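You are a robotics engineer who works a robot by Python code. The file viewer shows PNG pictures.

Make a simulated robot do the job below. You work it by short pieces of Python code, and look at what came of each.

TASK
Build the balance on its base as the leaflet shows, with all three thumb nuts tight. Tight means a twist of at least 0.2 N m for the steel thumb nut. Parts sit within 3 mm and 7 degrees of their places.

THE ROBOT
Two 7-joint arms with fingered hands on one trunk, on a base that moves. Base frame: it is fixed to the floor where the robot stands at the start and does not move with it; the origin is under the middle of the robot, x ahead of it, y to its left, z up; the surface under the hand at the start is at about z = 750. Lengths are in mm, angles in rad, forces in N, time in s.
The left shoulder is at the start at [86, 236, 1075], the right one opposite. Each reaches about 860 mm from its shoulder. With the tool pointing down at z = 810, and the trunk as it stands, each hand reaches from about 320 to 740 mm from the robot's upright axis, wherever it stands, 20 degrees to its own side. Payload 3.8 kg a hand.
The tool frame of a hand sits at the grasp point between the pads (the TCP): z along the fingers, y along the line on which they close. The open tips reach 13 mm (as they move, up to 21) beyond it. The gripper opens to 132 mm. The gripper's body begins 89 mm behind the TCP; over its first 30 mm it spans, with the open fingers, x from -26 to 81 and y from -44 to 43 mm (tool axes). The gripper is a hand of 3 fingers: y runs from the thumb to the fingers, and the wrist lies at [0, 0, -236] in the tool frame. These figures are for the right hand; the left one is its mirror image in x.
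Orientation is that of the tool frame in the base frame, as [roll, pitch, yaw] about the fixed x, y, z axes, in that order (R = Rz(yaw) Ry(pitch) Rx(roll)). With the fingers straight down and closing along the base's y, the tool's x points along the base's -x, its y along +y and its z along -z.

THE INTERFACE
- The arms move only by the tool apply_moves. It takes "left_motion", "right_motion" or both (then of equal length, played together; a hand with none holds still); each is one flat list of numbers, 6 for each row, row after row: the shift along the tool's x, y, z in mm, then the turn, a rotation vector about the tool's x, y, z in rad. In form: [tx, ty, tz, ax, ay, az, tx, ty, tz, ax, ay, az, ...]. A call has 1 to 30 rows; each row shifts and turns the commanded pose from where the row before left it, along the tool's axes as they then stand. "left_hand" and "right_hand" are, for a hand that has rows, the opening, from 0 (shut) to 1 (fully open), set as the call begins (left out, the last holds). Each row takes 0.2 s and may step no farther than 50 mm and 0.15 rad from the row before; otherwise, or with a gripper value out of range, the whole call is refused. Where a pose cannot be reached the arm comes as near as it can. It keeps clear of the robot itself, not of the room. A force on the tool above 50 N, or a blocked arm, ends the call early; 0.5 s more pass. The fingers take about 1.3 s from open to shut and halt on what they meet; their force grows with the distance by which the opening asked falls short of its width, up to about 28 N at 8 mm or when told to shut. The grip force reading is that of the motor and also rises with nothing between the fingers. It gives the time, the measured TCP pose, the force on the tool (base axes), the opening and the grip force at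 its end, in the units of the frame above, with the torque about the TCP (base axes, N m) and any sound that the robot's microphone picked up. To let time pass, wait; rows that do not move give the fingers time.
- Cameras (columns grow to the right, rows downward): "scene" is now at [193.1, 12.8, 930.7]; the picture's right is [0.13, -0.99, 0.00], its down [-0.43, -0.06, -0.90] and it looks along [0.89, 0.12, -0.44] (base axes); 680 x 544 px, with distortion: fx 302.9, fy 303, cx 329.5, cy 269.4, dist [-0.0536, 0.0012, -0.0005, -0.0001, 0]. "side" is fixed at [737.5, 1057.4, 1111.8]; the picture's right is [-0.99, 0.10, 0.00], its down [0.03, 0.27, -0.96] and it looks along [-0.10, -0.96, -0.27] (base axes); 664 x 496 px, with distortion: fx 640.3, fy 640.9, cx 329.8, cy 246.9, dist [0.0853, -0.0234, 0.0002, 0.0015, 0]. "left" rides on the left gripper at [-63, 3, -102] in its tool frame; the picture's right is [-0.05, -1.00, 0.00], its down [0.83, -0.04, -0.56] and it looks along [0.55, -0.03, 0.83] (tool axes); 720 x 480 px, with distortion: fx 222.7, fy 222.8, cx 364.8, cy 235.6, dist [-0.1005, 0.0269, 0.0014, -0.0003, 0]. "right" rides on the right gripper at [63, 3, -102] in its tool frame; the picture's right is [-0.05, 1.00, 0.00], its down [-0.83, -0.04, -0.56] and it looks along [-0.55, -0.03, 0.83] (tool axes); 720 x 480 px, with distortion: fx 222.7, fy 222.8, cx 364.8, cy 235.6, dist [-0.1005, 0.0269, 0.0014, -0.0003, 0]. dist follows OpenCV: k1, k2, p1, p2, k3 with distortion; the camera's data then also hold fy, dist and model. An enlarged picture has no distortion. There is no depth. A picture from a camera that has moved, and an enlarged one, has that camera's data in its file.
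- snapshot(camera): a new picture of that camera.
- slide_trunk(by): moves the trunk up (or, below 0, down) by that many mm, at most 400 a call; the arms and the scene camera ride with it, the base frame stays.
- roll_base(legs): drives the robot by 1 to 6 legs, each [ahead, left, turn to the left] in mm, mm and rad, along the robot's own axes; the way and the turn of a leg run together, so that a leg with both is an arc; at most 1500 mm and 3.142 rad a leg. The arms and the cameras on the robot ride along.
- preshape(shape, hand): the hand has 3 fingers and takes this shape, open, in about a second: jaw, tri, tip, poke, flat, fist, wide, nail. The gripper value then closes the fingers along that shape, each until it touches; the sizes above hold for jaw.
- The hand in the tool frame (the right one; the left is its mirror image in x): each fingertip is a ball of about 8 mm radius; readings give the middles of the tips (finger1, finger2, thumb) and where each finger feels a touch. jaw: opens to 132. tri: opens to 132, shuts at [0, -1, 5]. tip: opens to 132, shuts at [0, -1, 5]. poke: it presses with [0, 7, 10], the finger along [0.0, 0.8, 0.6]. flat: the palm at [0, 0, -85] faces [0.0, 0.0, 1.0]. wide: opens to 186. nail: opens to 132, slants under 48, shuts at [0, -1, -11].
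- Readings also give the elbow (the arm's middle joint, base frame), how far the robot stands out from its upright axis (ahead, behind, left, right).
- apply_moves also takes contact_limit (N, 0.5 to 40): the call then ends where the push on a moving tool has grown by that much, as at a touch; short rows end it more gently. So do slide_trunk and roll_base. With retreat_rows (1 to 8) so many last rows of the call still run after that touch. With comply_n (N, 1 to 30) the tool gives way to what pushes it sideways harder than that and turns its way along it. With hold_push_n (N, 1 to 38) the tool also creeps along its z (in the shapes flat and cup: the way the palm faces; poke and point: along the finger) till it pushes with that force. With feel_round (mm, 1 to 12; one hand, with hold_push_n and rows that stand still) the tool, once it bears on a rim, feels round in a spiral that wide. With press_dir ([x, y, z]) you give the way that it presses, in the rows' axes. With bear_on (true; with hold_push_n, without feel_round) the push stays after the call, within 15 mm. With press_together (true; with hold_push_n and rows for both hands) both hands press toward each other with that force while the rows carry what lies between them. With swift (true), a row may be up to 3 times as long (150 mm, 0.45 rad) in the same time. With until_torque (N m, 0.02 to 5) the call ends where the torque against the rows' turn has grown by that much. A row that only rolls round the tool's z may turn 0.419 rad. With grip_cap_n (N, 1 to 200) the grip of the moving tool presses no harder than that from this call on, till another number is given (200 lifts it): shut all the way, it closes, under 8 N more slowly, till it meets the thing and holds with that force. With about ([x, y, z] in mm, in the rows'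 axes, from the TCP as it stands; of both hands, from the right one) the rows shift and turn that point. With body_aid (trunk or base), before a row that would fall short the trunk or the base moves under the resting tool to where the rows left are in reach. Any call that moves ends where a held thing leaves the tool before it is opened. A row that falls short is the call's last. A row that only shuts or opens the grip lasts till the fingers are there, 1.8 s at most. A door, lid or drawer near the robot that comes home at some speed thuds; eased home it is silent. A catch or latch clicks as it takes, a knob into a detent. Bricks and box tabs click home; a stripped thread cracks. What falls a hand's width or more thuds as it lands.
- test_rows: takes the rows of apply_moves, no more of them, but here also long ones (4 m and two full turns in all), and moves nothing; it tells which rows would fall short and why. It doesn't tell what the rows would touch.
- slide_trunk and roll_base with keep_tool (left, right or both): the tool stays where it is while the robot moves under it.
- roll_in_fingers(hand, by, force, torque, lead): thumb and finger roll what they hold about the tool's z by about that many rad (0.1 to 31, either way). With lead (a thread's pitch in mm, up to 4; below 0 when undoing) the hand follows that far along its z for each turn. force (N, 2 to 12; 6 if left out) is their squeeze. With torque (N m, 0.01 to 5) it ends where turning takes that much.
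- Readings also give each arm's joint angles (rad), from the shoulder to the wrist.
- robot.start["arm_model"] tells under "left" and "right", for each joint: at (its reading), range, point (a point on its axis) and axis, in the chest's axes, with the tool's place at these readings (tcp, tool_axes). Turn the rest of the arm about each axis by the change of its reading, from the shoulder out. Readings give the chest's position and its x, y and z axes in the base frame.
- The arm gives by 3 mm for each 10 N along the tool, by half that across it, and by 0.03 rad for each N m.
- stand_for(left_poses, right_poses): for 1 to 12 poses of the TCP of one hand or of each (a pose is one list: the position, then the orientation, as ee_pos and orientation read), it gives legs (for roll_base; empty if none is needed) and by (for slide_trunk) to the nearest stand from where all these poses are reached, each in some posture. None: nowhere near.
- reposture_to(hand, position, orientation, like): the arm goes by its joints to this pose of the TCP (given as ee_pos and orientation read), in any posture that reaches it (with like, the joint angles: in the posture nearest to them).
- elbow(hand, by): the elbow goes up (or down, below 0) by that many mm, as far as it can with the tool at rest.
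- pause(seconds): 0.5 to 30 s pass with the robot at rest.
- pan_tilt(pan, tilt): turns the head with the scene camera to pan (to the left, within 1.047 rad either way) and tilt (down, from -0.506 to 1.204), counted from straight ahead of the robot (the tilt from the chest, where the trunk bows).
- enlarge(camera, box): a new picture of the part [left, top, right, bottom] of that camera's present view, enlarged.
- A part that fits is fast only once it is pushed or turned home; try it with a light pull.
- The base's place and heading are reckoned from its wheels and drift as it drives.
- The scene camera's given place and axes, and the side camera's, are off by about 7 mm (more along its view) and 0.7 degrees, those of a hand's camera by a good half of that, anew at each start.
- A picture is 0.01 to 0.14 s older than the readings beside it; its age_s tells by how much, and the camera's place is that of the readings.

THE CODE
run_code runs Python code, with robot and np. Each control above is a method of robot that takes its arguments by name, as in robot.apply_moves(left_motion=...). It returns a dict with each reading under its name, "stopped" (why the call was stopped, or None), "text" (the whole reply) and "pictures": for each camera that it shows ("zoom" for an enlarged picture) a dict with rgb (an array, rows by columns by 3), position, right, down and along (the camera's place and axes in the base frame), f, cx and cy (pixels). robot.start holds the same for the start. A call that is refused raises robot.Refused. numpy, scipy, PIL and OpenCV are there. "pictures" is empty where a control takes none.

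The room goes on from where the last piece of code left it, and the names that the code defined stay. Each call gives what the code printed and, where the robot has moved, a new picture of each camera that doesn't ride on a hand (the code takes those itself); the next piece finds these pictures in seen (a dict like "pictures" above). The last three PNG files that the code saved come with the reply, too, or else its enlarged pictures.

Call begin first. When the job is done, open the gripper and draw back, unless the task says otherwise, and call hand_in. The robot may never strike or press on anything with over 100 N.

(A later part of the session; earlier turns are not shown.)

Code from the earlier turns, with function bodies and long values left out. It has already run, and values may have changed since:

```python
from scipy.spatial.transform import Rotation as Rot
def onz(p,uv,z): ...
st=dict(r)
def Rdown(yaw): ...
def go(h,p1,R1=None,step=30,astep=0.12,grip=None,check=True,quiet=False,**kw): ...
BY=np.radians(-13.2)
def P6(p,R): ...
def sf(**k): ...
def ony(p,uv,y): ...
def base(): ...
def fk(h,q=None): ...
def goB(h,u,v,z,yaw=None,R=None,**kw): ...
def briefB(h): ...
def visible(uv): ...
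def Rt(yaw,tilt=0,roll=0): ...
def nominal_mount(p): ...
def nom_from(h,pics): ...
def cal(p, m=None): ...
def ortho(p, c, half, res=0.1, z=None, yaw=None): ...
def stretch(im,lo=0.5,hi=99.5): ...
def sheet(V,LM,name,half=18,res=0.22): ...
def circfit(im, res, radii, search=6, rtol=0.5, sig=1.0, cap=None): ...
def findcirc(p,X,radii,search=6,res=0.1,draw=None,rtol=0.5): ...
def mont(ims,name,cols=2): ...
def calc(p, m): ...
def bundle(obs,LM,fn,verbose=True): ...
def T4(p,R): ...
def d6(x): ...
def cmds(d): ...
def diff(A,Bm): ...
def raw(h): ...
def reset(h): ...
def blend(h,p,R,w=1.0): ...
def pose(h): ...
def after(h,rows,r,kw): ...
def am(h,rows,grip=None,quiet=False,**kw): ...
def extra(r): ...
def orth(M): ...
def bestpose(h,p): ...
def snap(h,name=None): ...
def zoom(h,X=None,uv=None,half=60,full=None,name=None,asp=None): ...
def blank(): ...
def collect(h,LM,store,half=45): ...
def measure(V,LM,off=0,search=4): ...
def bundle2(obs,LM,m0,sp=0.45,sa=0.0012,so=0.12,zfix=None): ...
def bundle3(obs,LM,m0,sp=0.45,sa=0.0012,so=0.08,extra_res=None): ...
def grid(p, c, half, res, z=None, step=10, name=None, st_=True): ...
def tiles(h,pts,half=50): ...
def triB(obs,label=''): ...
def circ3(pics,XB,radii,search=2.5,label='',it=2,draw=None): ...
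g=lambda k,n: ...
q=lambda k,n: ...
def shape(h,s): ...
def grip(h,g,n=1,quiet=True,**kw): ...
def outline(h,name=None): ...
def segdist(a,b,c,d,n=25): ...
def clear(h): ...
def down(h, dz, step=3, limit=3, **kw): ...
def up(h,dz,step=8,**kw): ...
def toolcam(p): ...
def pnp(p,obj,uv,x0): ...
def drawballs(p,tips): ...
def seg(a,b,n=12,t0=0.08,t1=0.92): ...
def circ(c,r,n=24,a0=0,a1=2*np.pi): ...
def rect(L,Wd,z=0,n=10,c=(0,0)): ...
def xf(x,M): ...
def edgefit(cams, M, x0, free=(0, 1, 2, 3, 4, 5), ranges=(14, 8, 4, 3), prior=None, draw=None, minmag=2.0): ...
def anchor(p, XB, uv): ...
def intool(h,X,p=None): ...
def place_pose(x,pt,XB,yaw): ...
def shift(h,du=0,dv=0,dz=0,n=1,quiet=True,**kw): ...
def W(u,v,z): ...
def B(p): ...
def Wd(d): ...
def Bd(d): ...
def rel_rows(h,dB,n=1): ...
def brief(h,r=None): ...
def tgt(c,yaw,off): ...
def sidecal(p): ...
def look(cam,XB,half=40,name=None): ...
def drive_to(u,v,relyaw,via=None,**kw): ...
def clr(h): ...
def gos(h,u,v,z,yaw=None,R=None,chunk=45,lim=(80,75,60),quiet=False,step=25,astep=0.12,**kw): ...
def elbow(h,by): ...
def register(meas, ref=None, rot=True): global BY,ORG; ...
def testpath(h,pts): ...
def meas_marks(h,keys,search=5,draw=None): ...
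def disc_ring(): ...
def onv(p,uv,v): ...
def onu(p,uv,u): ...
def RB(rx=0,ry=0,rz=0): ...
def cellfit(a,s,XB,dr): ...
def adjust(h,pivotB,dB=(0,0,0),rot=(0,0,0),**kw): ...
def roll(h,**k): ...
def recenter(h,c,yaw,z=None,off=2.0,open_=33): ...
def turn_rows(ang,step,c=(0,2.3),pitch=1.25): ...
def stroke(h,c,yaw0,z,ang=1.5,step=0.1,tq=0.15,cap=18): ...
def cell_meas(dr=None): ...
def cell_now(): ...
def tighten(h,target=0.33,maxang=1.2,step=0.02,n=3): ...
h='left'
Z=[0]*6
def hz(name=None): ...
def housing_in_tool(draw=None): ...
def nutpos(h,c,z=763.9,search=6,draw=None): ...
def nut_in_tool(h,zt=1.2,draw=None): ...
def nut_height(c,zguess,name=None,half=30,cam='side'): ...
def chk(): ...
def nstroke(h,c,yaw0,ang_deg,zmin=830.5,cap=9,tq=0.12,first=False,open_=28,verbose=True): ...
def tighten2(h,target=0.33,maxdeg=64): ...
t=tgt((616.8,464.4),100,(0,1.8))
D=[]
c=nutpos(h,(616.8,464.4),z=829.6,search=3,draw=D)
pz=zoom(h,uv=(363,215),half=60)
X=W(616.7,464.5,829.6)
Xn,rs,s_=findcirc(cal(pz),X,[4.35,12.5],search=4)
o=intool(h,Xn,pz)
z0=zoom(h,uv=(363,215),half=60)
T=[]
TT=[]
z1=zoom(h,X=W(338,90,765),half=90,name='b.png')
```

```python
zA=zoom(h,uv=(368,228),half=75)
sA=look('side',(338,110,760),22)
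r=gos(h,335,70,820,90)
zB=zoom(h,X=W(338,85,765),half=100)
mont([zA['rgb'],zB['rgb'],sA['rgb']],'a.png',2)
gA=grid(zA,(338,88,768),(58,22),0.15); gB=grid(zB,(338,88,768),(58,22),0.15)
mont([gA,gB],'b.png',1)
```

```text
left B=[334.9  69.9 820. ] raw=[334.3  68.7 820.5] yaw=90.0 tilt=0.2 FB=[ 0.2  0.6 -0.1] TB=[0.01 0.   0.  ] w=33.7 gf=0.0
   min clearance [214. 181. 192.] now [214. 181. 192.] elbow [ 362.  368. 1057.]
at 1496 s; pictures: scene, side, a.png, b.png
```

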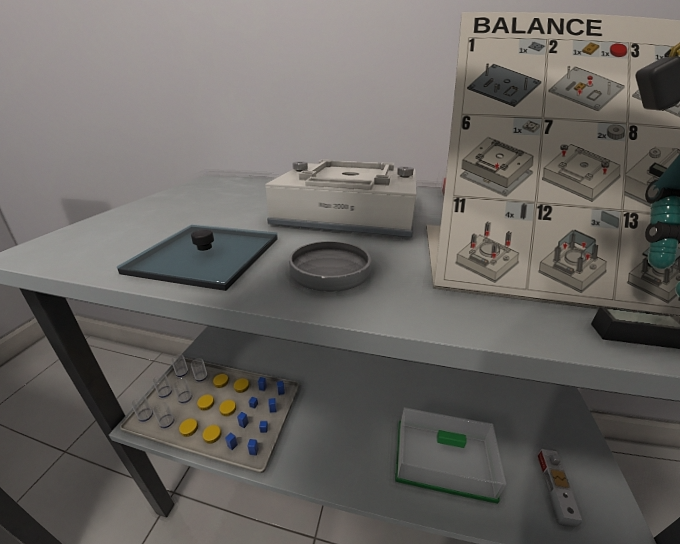

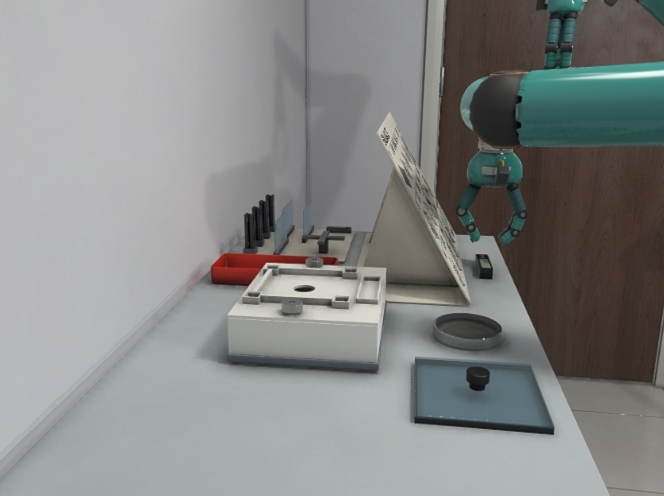

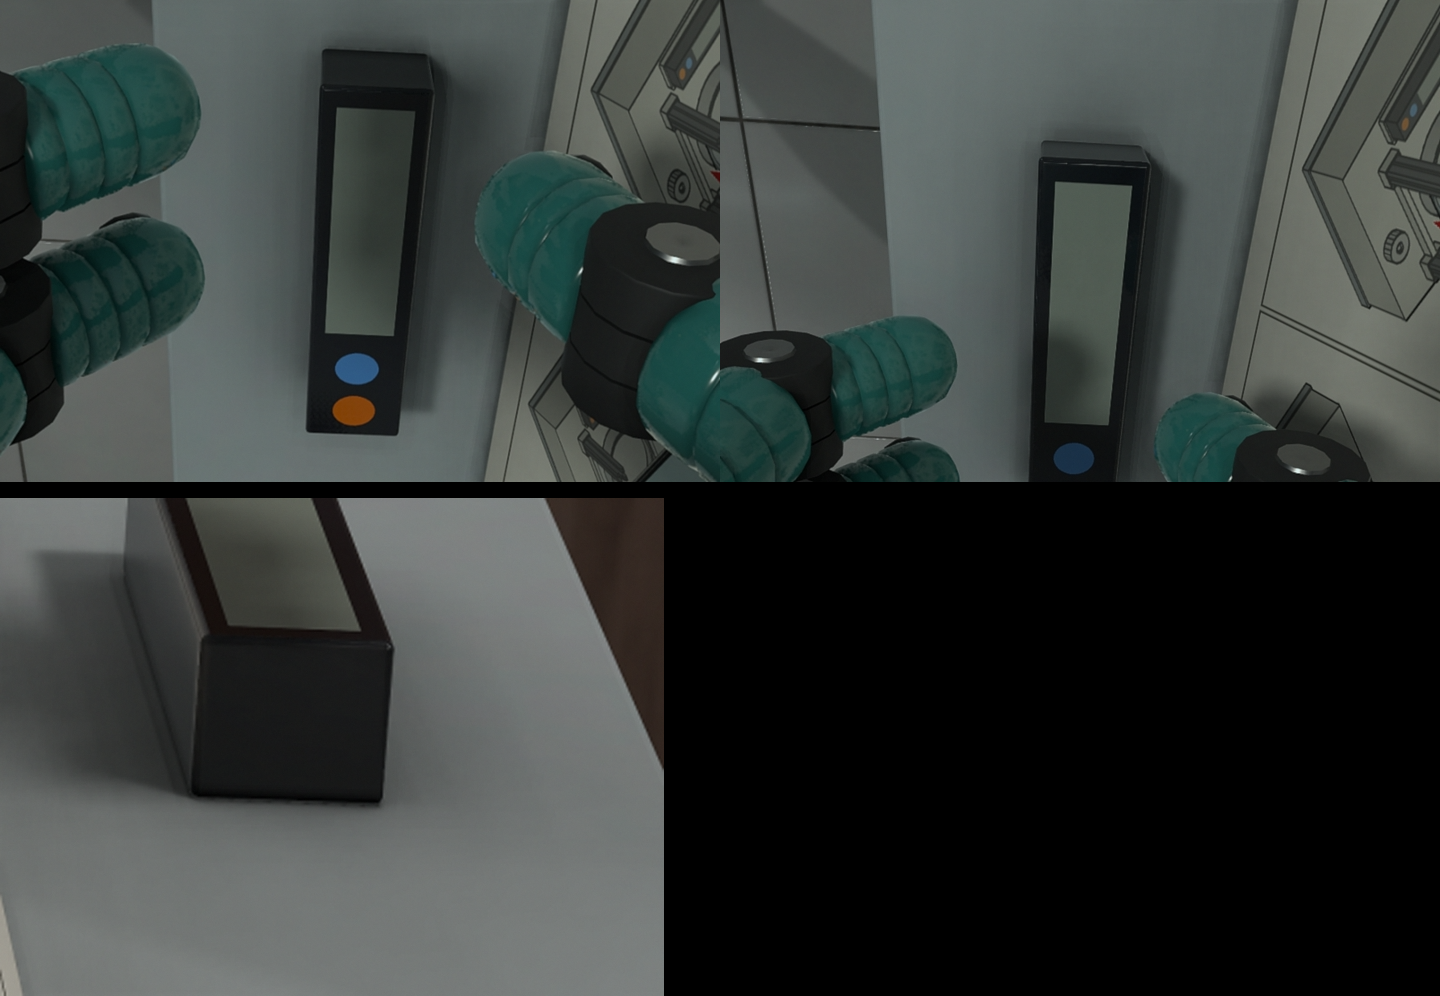

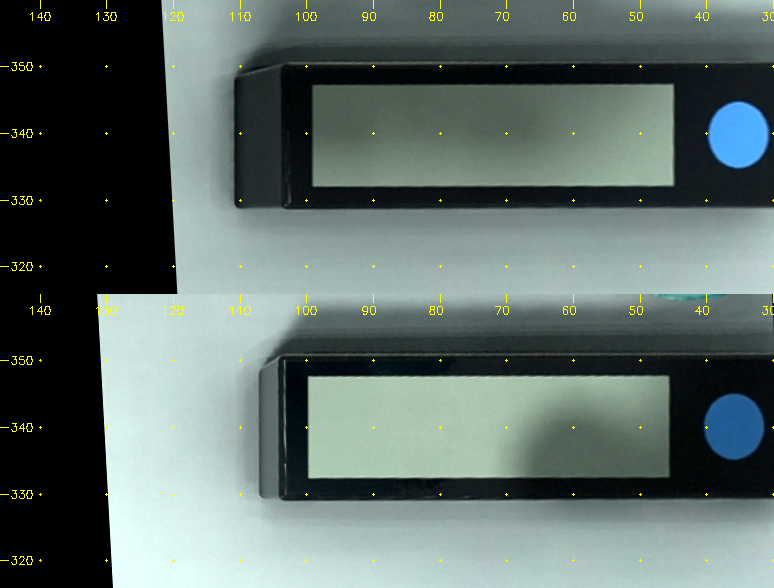

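```python
for zt in (768,769,770,771):
    A=[B(onz(cal(zA),uv,zt)).round(1)[:2] for uv in [(320,85),(434,91),(307,432),(398,436),(336,108),(409,112),(325,334),(393,337)]]
    Bq=[B(onz(cal(zB),uv,zt)).round(1)[:2] for uv in [(335,182),(413,185),(324,423),(389,425)]]
    print(zt,np.array(A).tolist(),np.array(Bq).tolist())
print(onv(sA,(202,637-498),104),onv(sA,(394,647-498),104),onv(sA,(192,795-498),104),onv(sA,(382,802-498),104))
```

```text
768 [[328.7, 103.5], [350.5, 103.4], [329.2, 15.5], [350.9, 15.4], [332.0, 98.9], [346.1, 98.8], [332.2, 44.6], [347.3, 44.6]] [[332.4, 99.6], [347.9, 99.9], [332.5, 45.3], [348.0, 45.6]]
769 [[328.7, 103.9], [350.4, 103.9], [329.2, 16.4], [350.7, 16.3], [332.0, 99.3], [346.0, 99.3], [332.2, 45.3], [347.2, 45.3]] [[332.4, 99.8], [347.8, 100.1], [332.5, 45.9], [347.9, 46.2]]
770 [[328.7, 104.3], [350.3, 104.3], [329.2, 17.3], [350.6, 17.2], [332.0, 99.8], [346.0, 99.7], [332.2, 46.0], [347.2, 46.1]] [[332.4, 100.0], [347.7, 100.3], [332.5, 46.4], [347.8, 46.7]]
771 [[328.7, 104.7], [350.2, 104.7], [329.2, 18.2], [350.5, 18.1], [331.9, 100.2], [345.9, 100.2], [332.2, 46.8], [347.1, 46.8]] [[332.4, 100.2], [347.6, 100.5], [332.5, 47.0], [347.7, 47.3]]
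[352.246 104.    770.402] [330.494 104.    770.163] [352.103 104.    751.108] [330.502 104.    751.269]
at 1496 s; pictures: none, as the robot has not moved
```

```python
grip(h,30/132,n=1)
t=tgt((340.0,60.8),90.3,(0,-0.5))
r=goB(h,t[0],t[1],792,90.3,step=6)
zz=zoom(h,uv=(365,215),half=130)
s=look('side',(365,61,800),60)
print(grid(zz,(340,61,770),(55,30),0.15,name='b.png').shape)
print(intool(h,W(340,60.8,770),zz))
mont([zz['rgb'],s['rgb']],'a.png',2)
```

```text
left B=[339.5  60.8 792. ] raw=[338.9  61.4 792.6] yaw=90.3 tilt=0.3 FB=[ 0.2  1.1 -0.4] TB=[-0.01  0.01 -0.02] w=29.4 gf=0.1
(400, 734, 3)
[ 0.247 -0.847 22.421]
at 1499 s; pictures: scene, side, b.png, a.png
```

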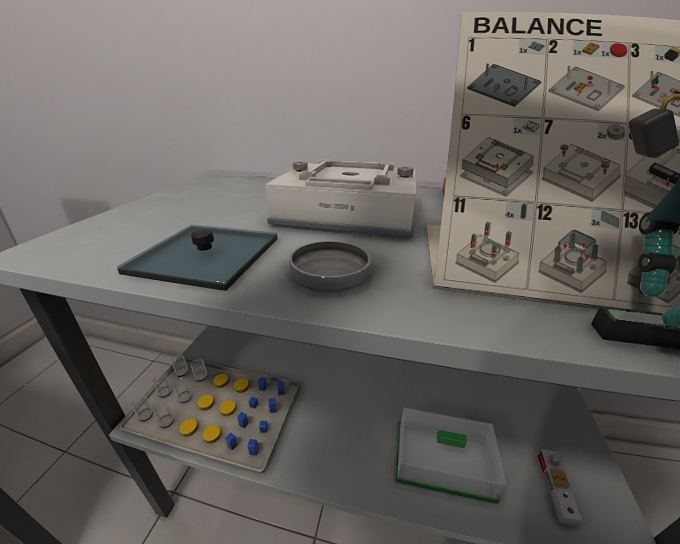

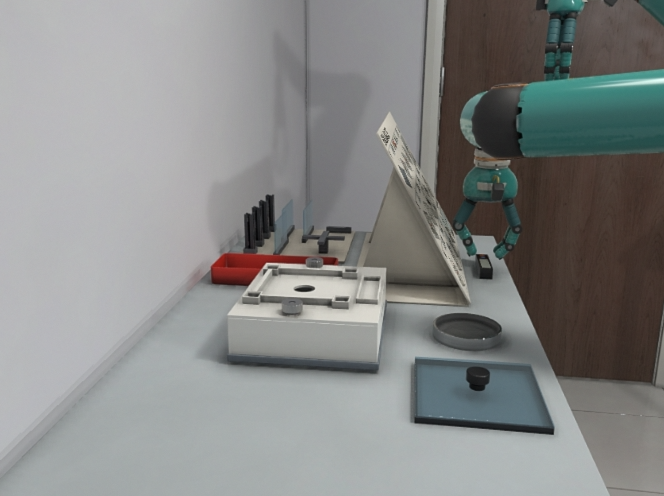

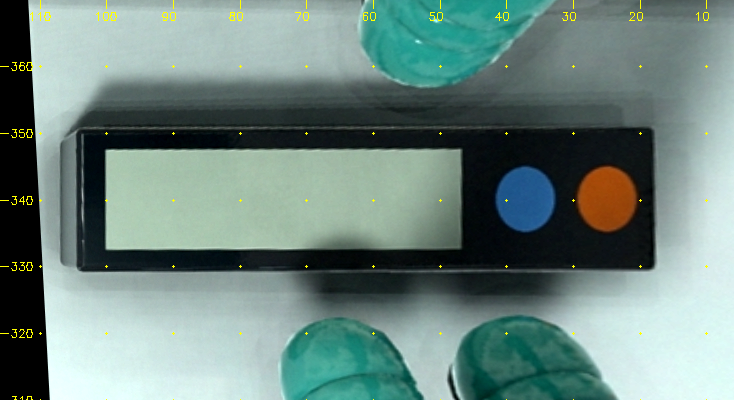

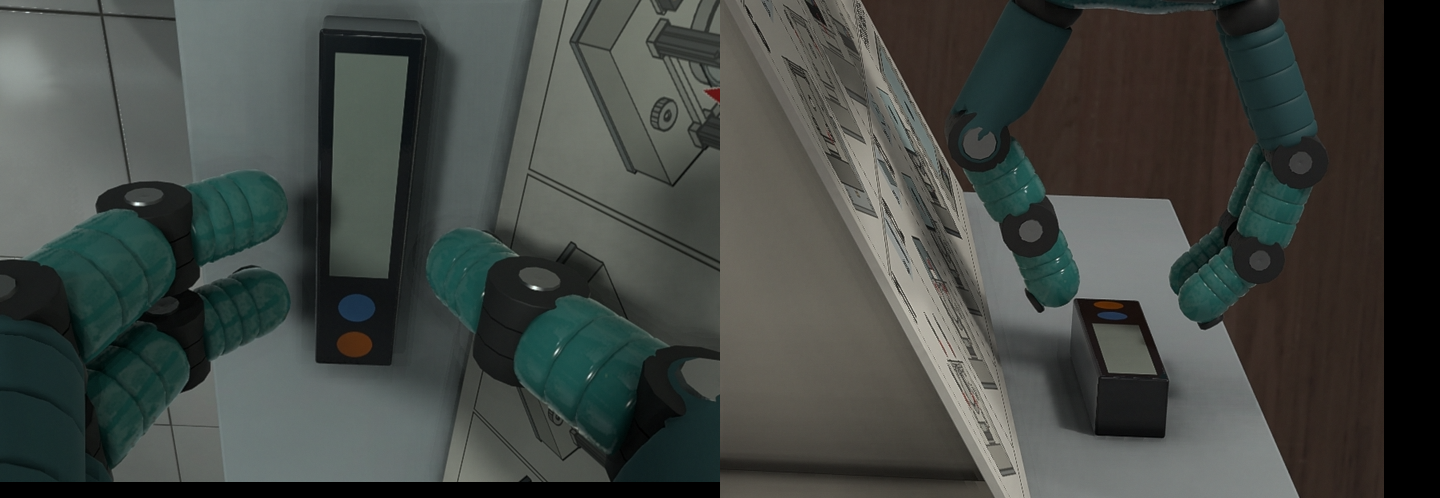

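```python
r=shift(h,0.3,-0.2,0)
r=down(h,23.6,step=3,limit=3)
r=grip(h,16/132,n=6,grip_cap_n=200); brief(h); print(st['left_fingertips'],st.get('left_touch'))
r=up(h,7,step=2)
DM=np.vstack([rect(86.8,21.5,0,10),rect(53.5,15.0,0,8,c=(-12.4,0))])
def disp_in_tool(x0,draw=None,ranges=(10,6,3)):
    zz=zoom(h,uv=(365,215),half=140)
    x=edgefit([toolcam(zz)],DM,x0,ranges=ranges,draw=draw)
    return x
zz=zoom(h,uv=(365,215),half=140,name='a.png')
```

```text
left B=[339.7  60.7 768.5] raw=[339.4  61.5 769.5] yaw=90.3 tilt=0.3 FB=[0.2 0.5 0.3] TB=[-0.01  0.01 -0.03] w=29.4 gf=0.1
left B=[339.7  60.7 768.5] raw=[339.5  61.5 769.6] yaw=90.3 tilt=0.3 FB=[ 0.1 -0.1  0.4] TB=[-0.02  0.03  0.01] w=18.7 gf=9.8
[[-11.7, 16.7, 4.4], [11.6, 17.1, 5.1], [-0.6, -17.5, 3.6]] [[-10.8, 11.0, 4.9], [12.2, 10.9, 4.6], [0.6, -10.8, 3.3]]
left B=[339.7  60.7 775.6] raw=[339.9  59.9 776.1] yaw=90.2 tilt=0.3 FB=[ 0.2 -0.1 -0.5] TB=[0.01 0.02 0.03] w=18.3 gf=8.3
   >> left_touch: [[-10.8, 11.2, 5.0], [12.7, 10.9, 4.8], [0.0, -10.9, 4.8]]
at 1504 s; pictures: scene, side, a.png
```

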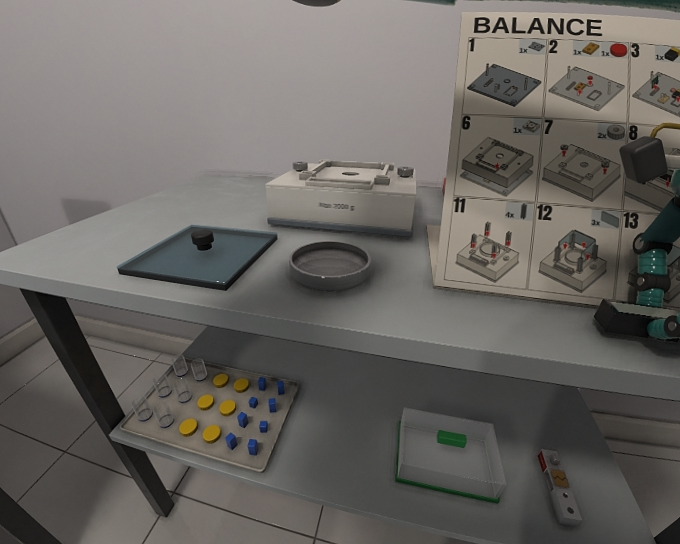

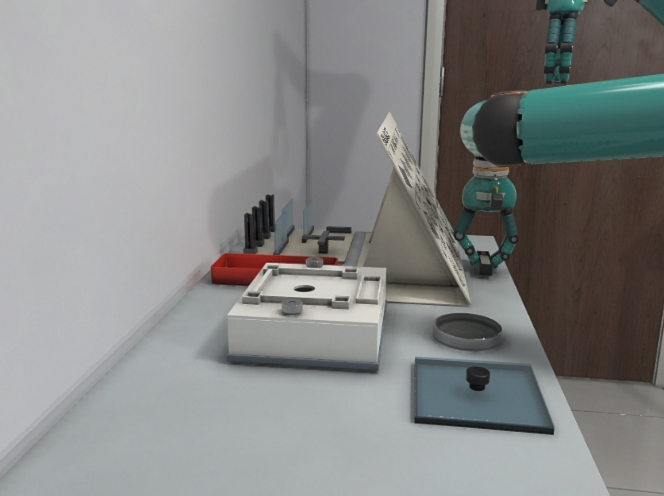

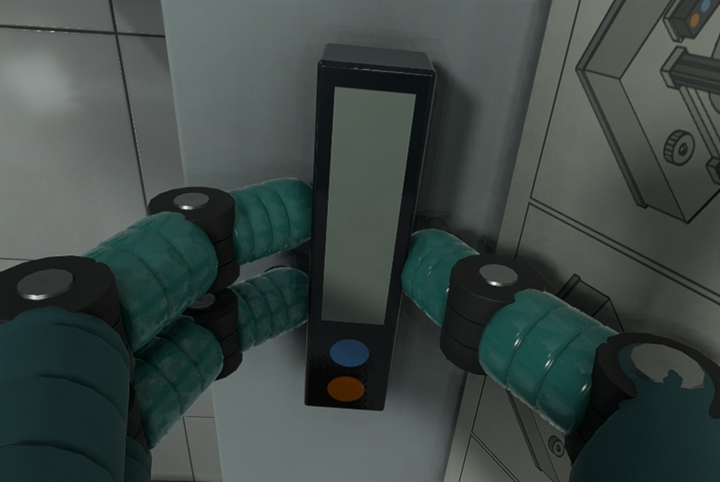

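```python
r=grip(h,12.8/132,n=4); brief(h)
dr=[]; xd=disp_in_tool([0,0,-1,0,0,0],dr)
for i in range(3):
    r=am(h,rel_rows(h,(-6,14,3),1)+rel_rows(h,(6,-14,-3),1)+[Z]*3+rel_rows(h,(-10,0,0),1)+rel_rows(h,(10,0,0),1)+[Z]*10,quiet=True)
    print(st['left_grip_width'],st['left_grip_force'],st.get('left_touch')); xd=disp_in_tool(xd,dr,(6,3))
pp=B(pose(h)[0]); s=look('side',(pp[0],pp[1]+20,pp[2]-5),25)
mont([dr[-1],s['rgb']],'a.png')
```

```text
left B=[339.7  60.7 775.6] raw=[339.7  60.  775.9] yaw=90.2 tilt=0.3 FB=[ 0.8 -0.4 -0.4] TB=[ 0.02 -0.01 -0.01] w=18.9 gf=21.5
edgefit [-1.02  0.44 -1.73] [ 1.29 -0.68  1.57] med res 0.33 px n 72
17.9 18.7 [[-10.8, 11.3, 4.7], [12.4, 10.2, 4.7], [0.0, -11.0, 3.8]]
edgefit [-0.91  0.3  -1.32] [ 0.92 -0.47  1.53] med res 0.19 px n 72
17.9 18.5 [[-10.5, 11.1, 5.4], [12.1, 10.6, 5.0], [-0.4, -11.3, 4.1]]
edgefit [-0.93  0.31 -1.37] [ 0.81 -0.54  1.52] med res 0.20 px n 72
17.9 18.4 [[-11.2, 11.1, 5.3], [11.8, 11.5, 4.3], [0.2, -11.3, 3.8]]
edgefit [-0.92  0.3  -1.36] [ 0.94 -0.48  1.51] med res 0.19 px n 72
at 1516 s; pictures: scene, side, a.png
```

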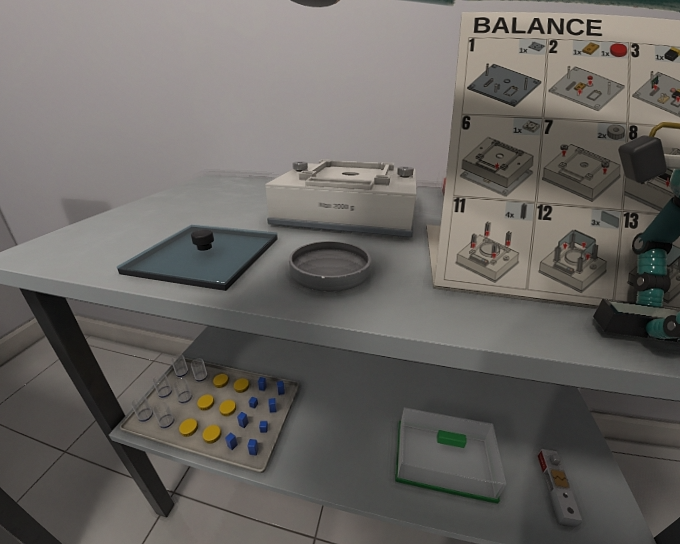

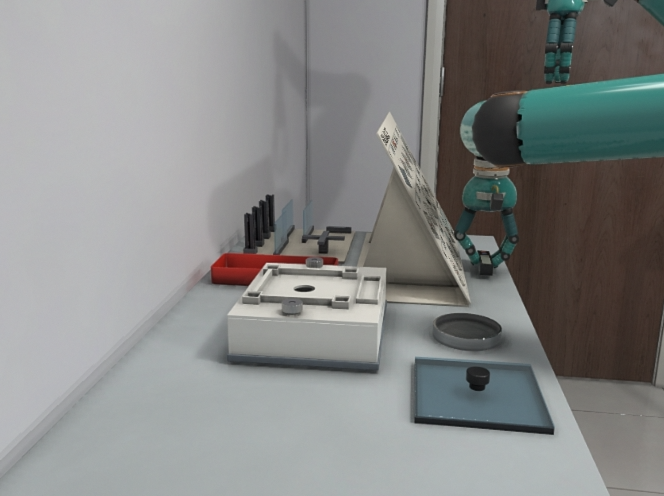

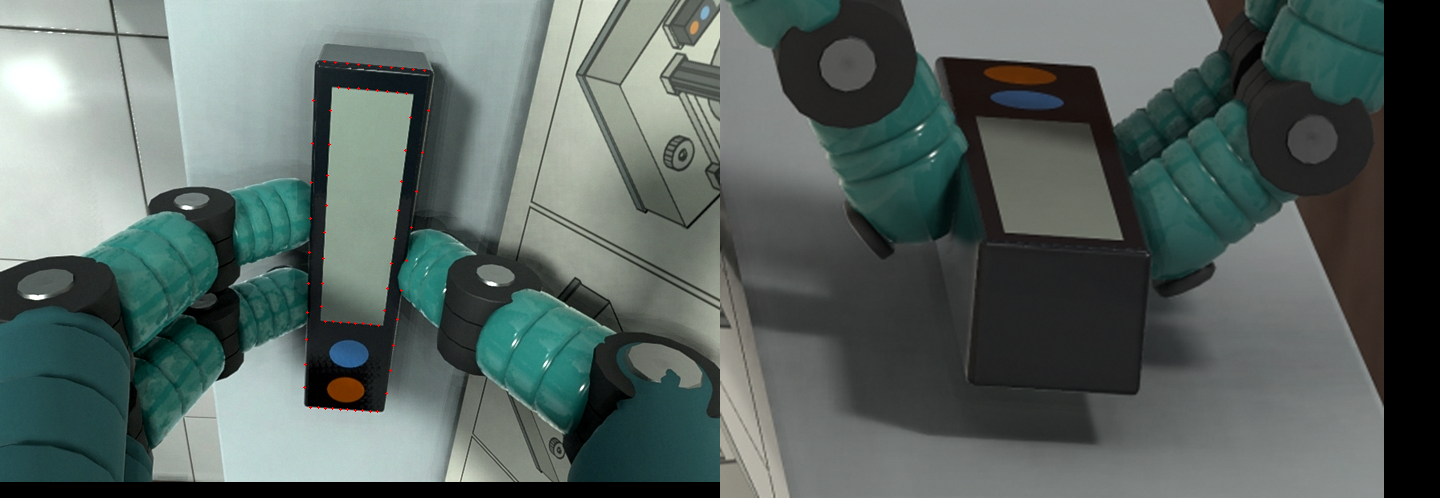

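```python
r=goB(h,336,70,800,90.3,step=6,quiet=True); chk()
r=goB(h,336,320,800,90.3,step=12,quiet=True); chk()
r=goB(h,462,340,800,90.3,step=12,quiet=True); chk()
r=goB(h,462,340,860,90.3,step=10,quiet=True); chk()
r=goB(h,500,345,860,90.3,step=8); chk(); print(clear(h))
zz=zoom(h,X=W(527.6,374.75,822),half=140,name='a.png')
g=grid(zz,(535,375,822),(75,35),0.15,name='b.png')
```

```text
w 17.9 gf 18.6 [[-11.0, 11.4, 5.3], [12.4, 10.3, 4.8], [-0.4, -10.5, 4.4]]
  w 17.9 gf 18.7 [[-10.7, 11.3, 4.4], [11.7, 11.0, 5.2], [0.0, -10.9, 4.2]]
  w 17.9 gf 18.4 [[-12.2, 11.5, 4.8], [12.0, 10.3, 5.0], [0.3, -10.9, 5.0]]
  w 17.9 gf 18.6 [[-11.1, 10.9, 5.2], [11.8, 10.6, 5.6], [-0.1, -11.3, 3.9]]
left B=[500.  345.  860.2] raw=[500.6 345.2 862. ] yaw=90.3 tilt=0.3 FB=[ 0.3  0.4 -1. ] TB=[ 0.01 -0.02  0.04] w=17.9 gf=18.3
   >> left_touch: [[-10.7, 11.4, 5.4], [12.3, 10.8, 4.9], [0.3, -10.9, 4.1]]
  w 17.9 gf 18.3 [[-10.7, 11.4, 5.4], [12.3, 10.8, 4.9], [0.3, -10.9, 4.1]]
leaflet top to axes: upper arm 414 forearm 136 hand 110; elbow [ 362.  610. 1093.]
at 1527 s; pictures: scene, side, a.png, b.png
```

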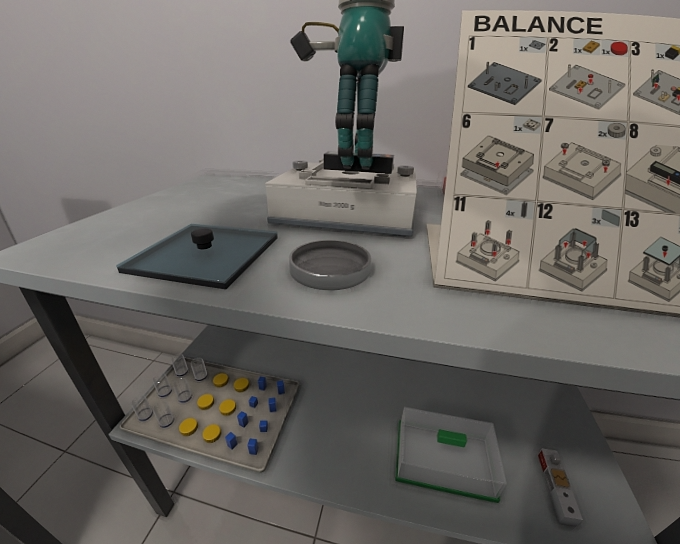

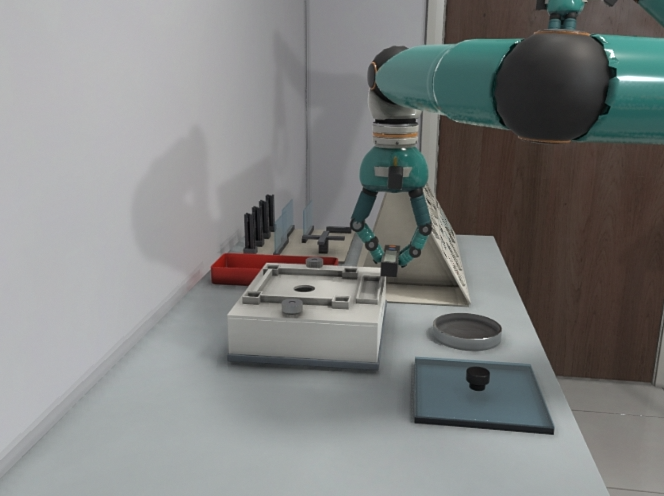

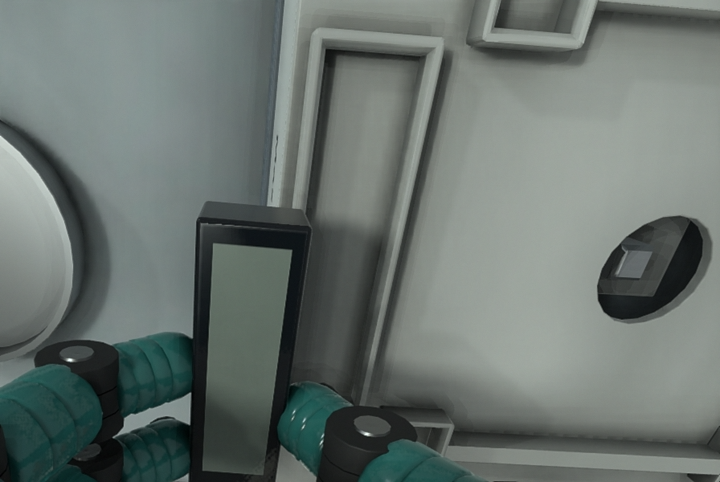

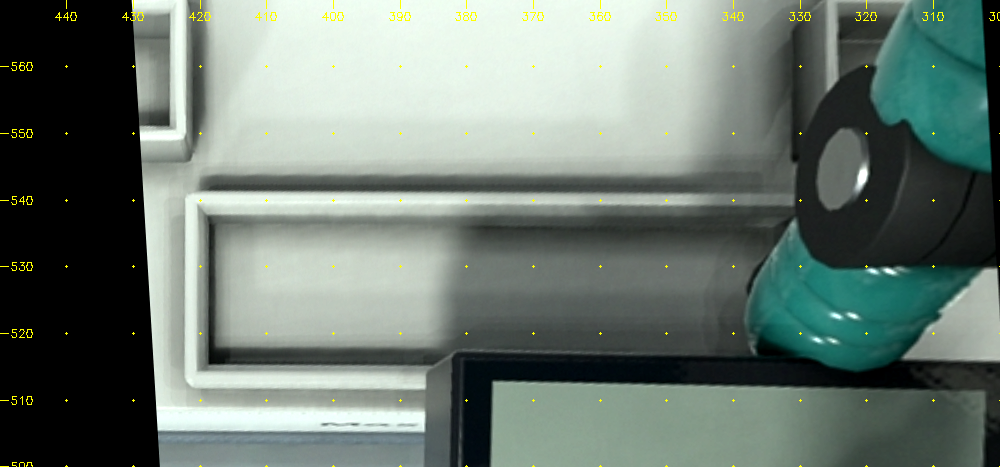

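```python
dr=[]; xd=disp_in_tool(xd,dr,(6,3))
p1,R1=place_pose(xd,(0,0,19.2),(526.9,375.0,842),90)
r=go(h,p1,R1,step=6,quiet=True)
p1,R1=place_pose(xd,(0,0,19.2),(526.9,375.0,824.5),90)
r=go(h,p1,R1,step=3)
zz=zoom(h,uv=(365,200),half=150)
s=look('side',(527,400,828),36); s2=look('scene',(527,375,828),48)
mont([zz['rgb'],s['rgb'],s2['rgb']],'a.png',2)
g=grid(zz,(527,375,822),(60,25),0.12,name='b.png')
```

```text
edgefit [-0.96  0.26 -1.52] [ 0.84 -0.53  1.41] med res 0.11 px n 72
left B=[527.1 374.  842.3] raw=[526.9 373.7 843.3] yaw=91.4 tilt=1.0 FB=[0.3 0.5 0.1] TB=[ 0.02 -0.01 -0.03] w=17.9 gf=19.0
   >> left_touch: [[-11.1, 11.0, 5.2], [12.3, 10.6, 5.6], [-0.3, -10.9, 4.9]]
at 1531 s; pictures: scene, side, a.png, b.png
```

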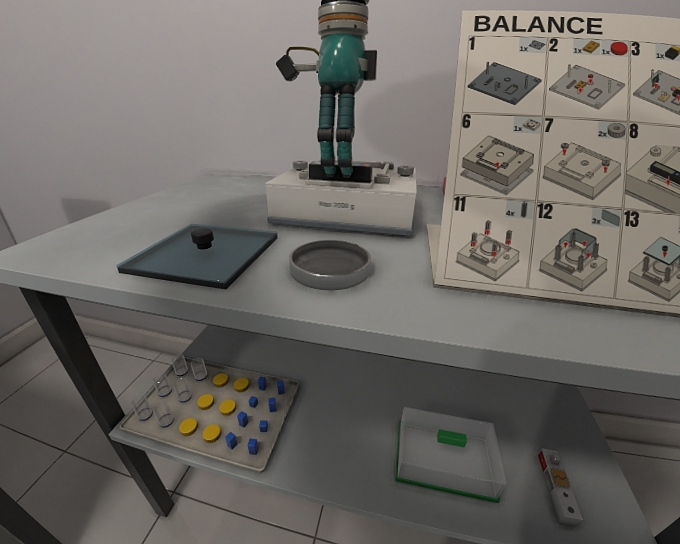

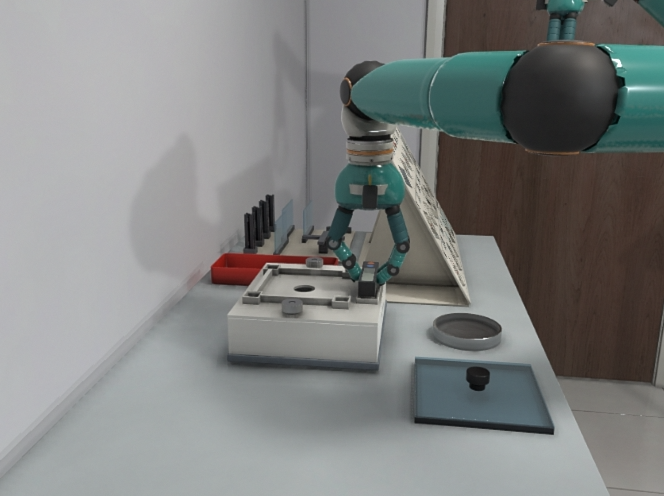

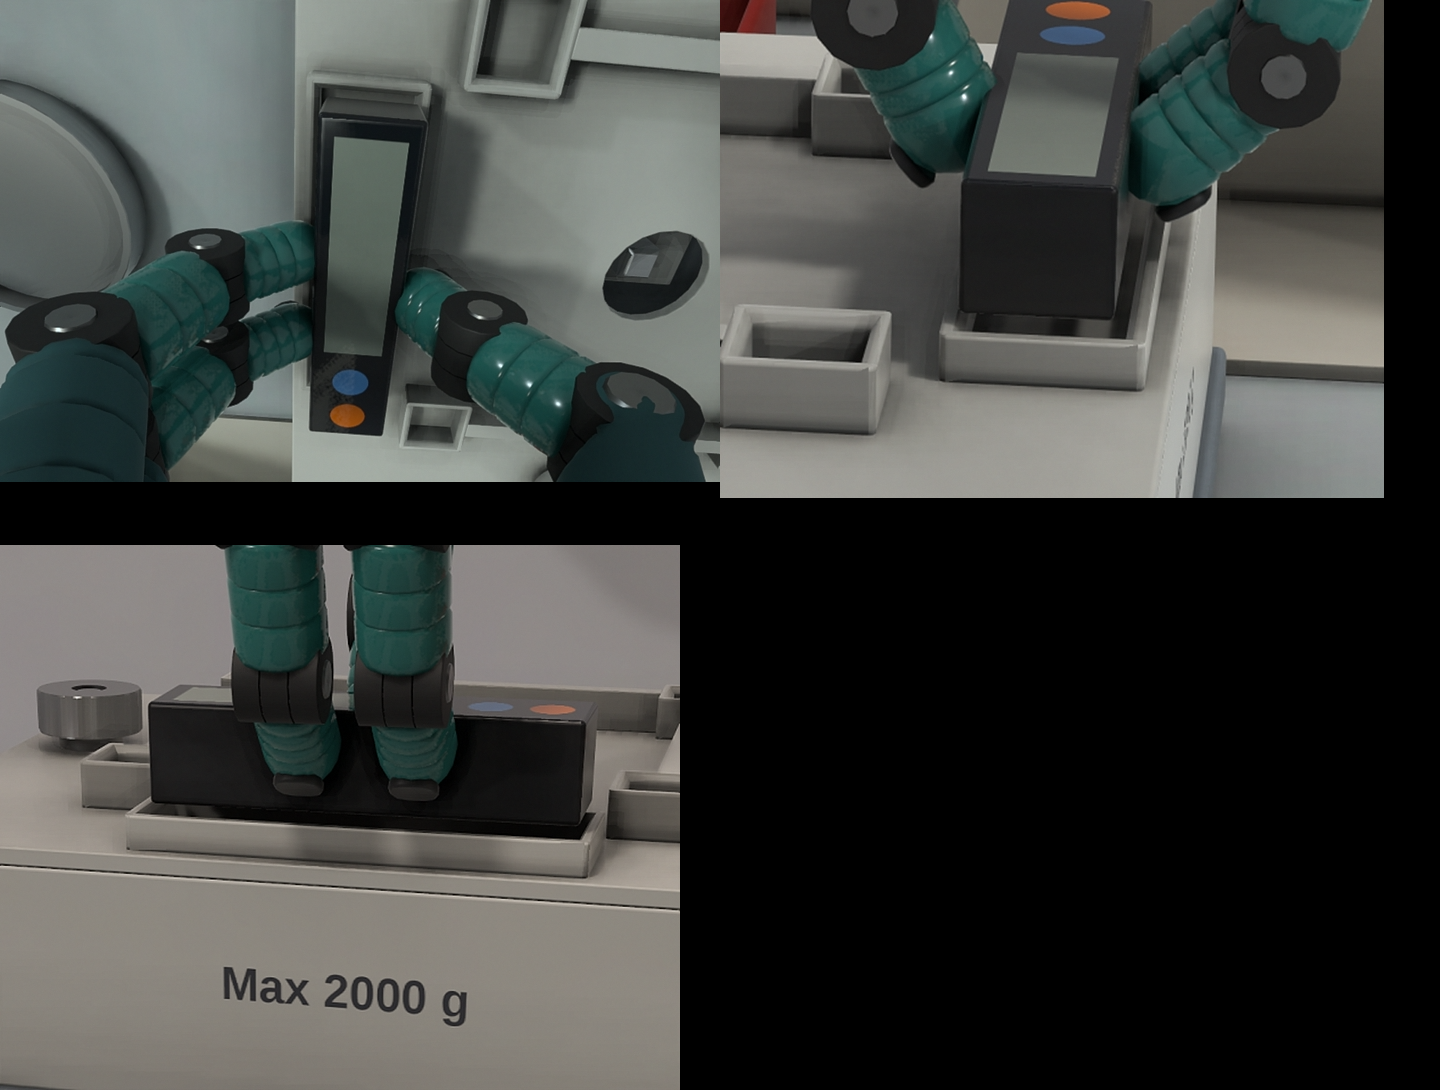

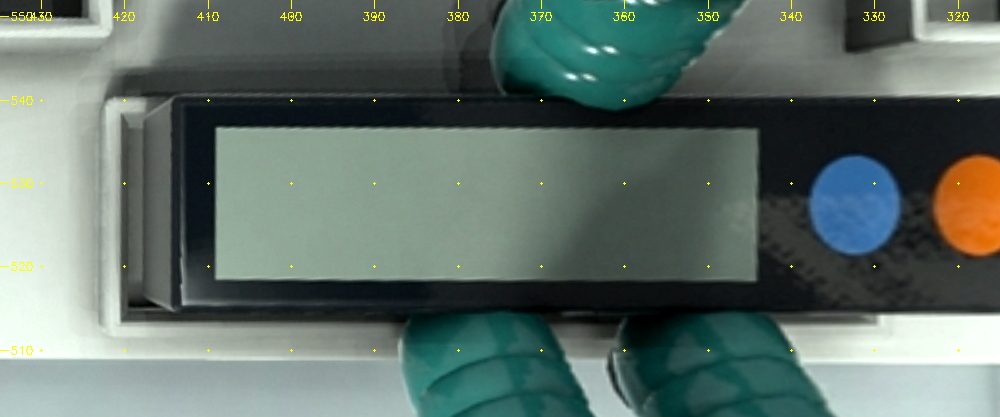

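```python
r=shift(h,-0.8,0.9,0)
r=down(h,13,step=1,limit=4)
print(st.get('left_touch'))
zz=zoom(h,uv=(365,200),half=150)
s=look('side',(527,400,824),36); s2=look('scene',(527,375,824),48)
mont([zz['rgb'],s['rgb'],s2['rgb']],'a.png',2)
```

```text
left B=[525.7 375.2 835.4] raw=[525.7 375.2 835.4] yaw=91.3 tilt=0.9 FB=[-0.4  0.5  0. ] TB=[ 0.06  0.02 -0.04] w=18.2 gf=19.3 STOP
   >> left_touch: [[-11.3, 11.0, 5.6], [11.7, 10.9, 5.3], [0.3, -11.0, 4.4]] | stopped in row 12 (left hand): the force on the tool changed by as much as was asked; the commanded pose now lies on the row's line, as far along as the tool got
[[-11.3, 11.0, 5.6], [11.7, 10.9, 5.3], [0.3, -11.0, 4.4]]
at 1534 s; pictures: scene, side, a.png
```

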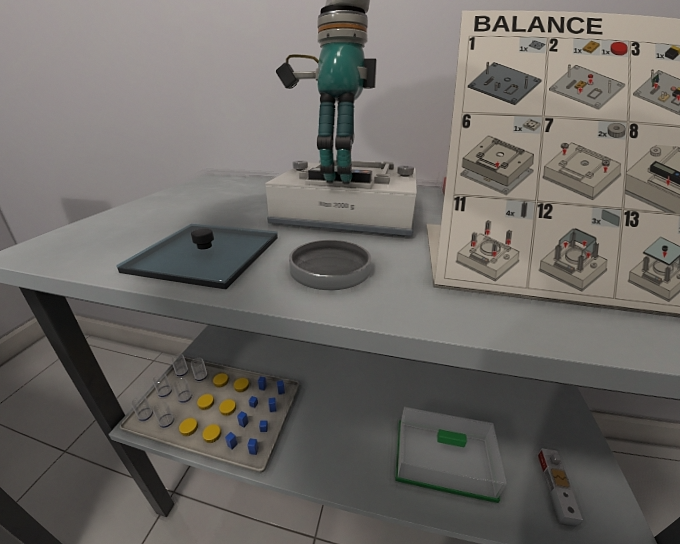

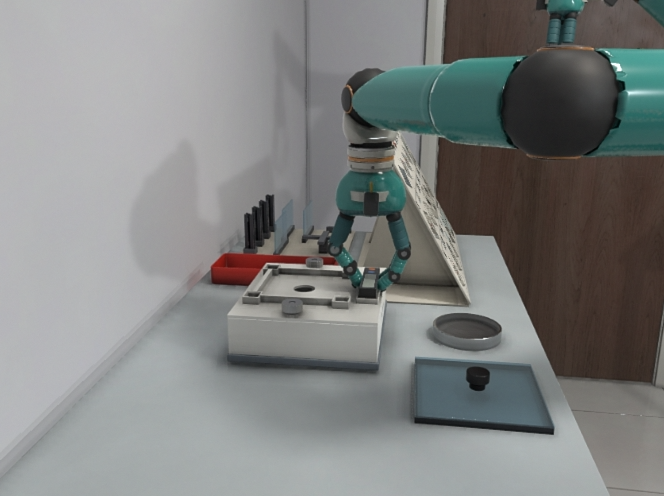

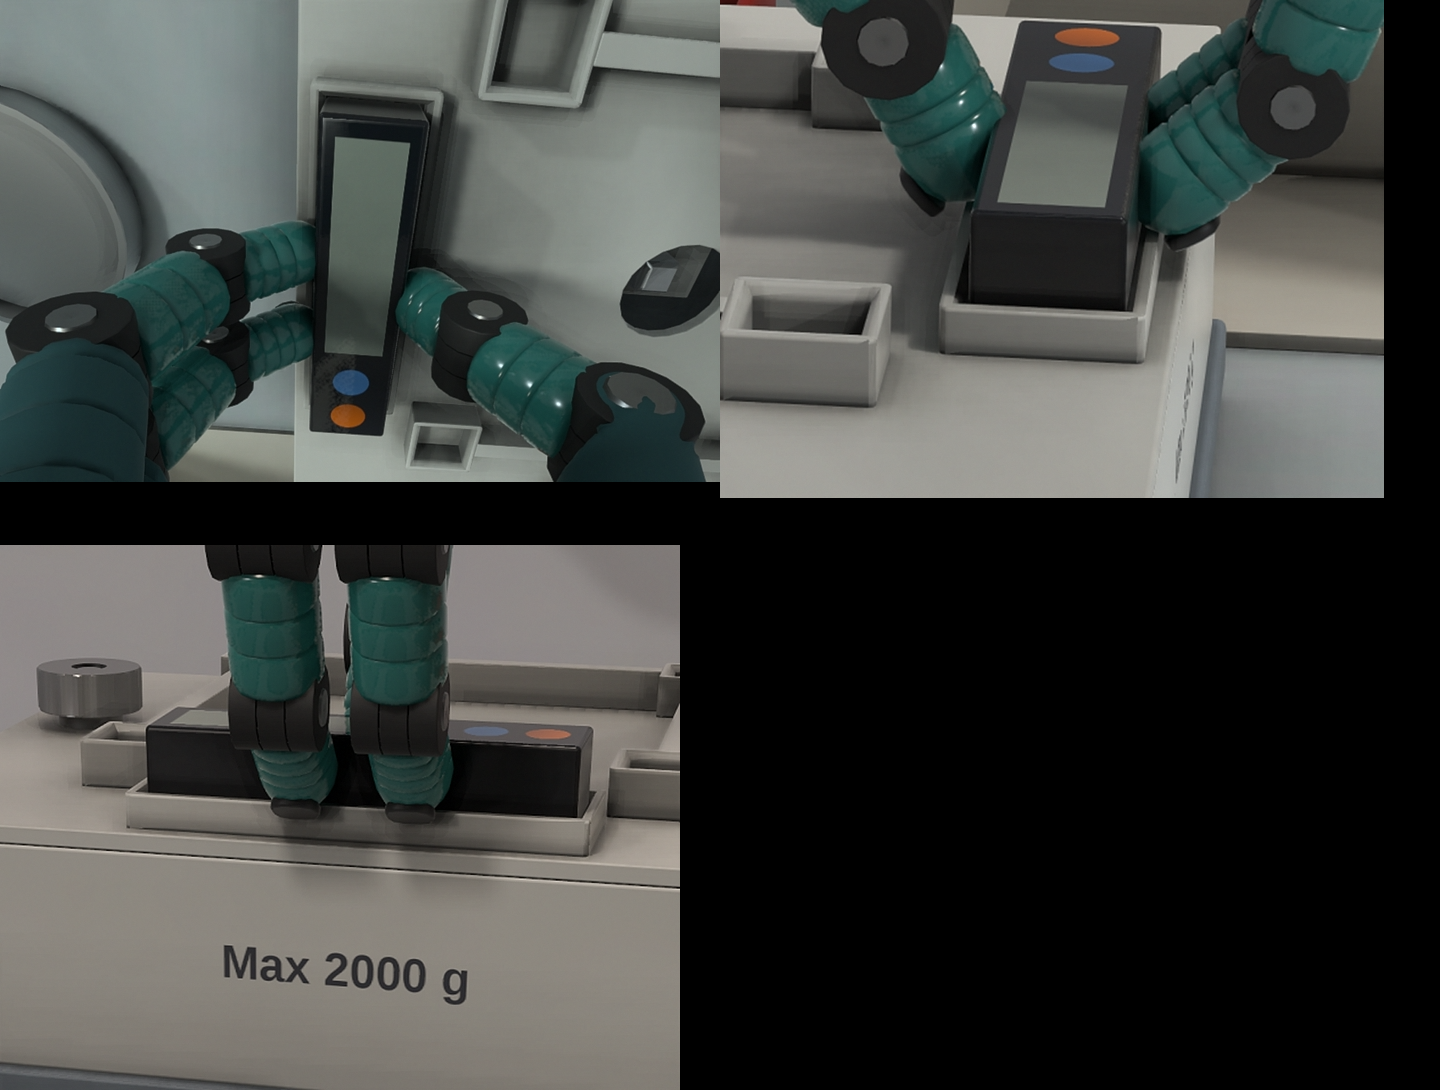

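```python
r=grip(h,32/132,n=4); reset(h); brief(h); extra(r)
r=up(h,22,step=4)
zz=zoom(h,uv=(365,200),half=150)
s=look('side',(527,400,824),36); s2=look('scene',(527,375,824),48)
dr=[]
Rw=Rdown(BY+np.radians(90))
x0=np.r_[W(526.5,375,835),Rot.from_matrix(Rw).as_rotvec()]
x=edgefit([cal(zz),s],DM,x0,ranges=(12,6,3),draw=dr); print(B(x[:3]), np.degrees(Rot.from_matrix(Rw.T@Rot.from_rotvec(x[3:]).as_matrix()).as_rotvec()))
mont([dr[0],dr[1],s2['rgb']],'a.png',2)
```

```text
left B=[525.7 375.2 835.1] raw=[525.7 375.2 835.1] yaw=91.3 tilt=0.9 FB=[ 1.1  0.3 -0.2] TB=[-0.01 -0.    0.03] w=32.0 gf=0.1
   >> left_mean force: [-0.06, 0.0, 0.05] | right_mean force: [-0.12, 0.04, -0.01]
left B=[525.8 375.  856.4] raw=[525.8 374.8 855.6] yaw=91.3 tilt=0.8 FB=[-0.1 -0.5 -0.1] TB=[-0.01  0.01 -0.02] w=32.0 gf=0.1
edgefit [598.08 244.55 835.95] [ 111.8  -141.4     0.75] med res 0.59 px n 143
[526.76  375.194 835.952] [0.535 0.089 0.024]
at 1537 s; pictures: scene, side, a.png
```

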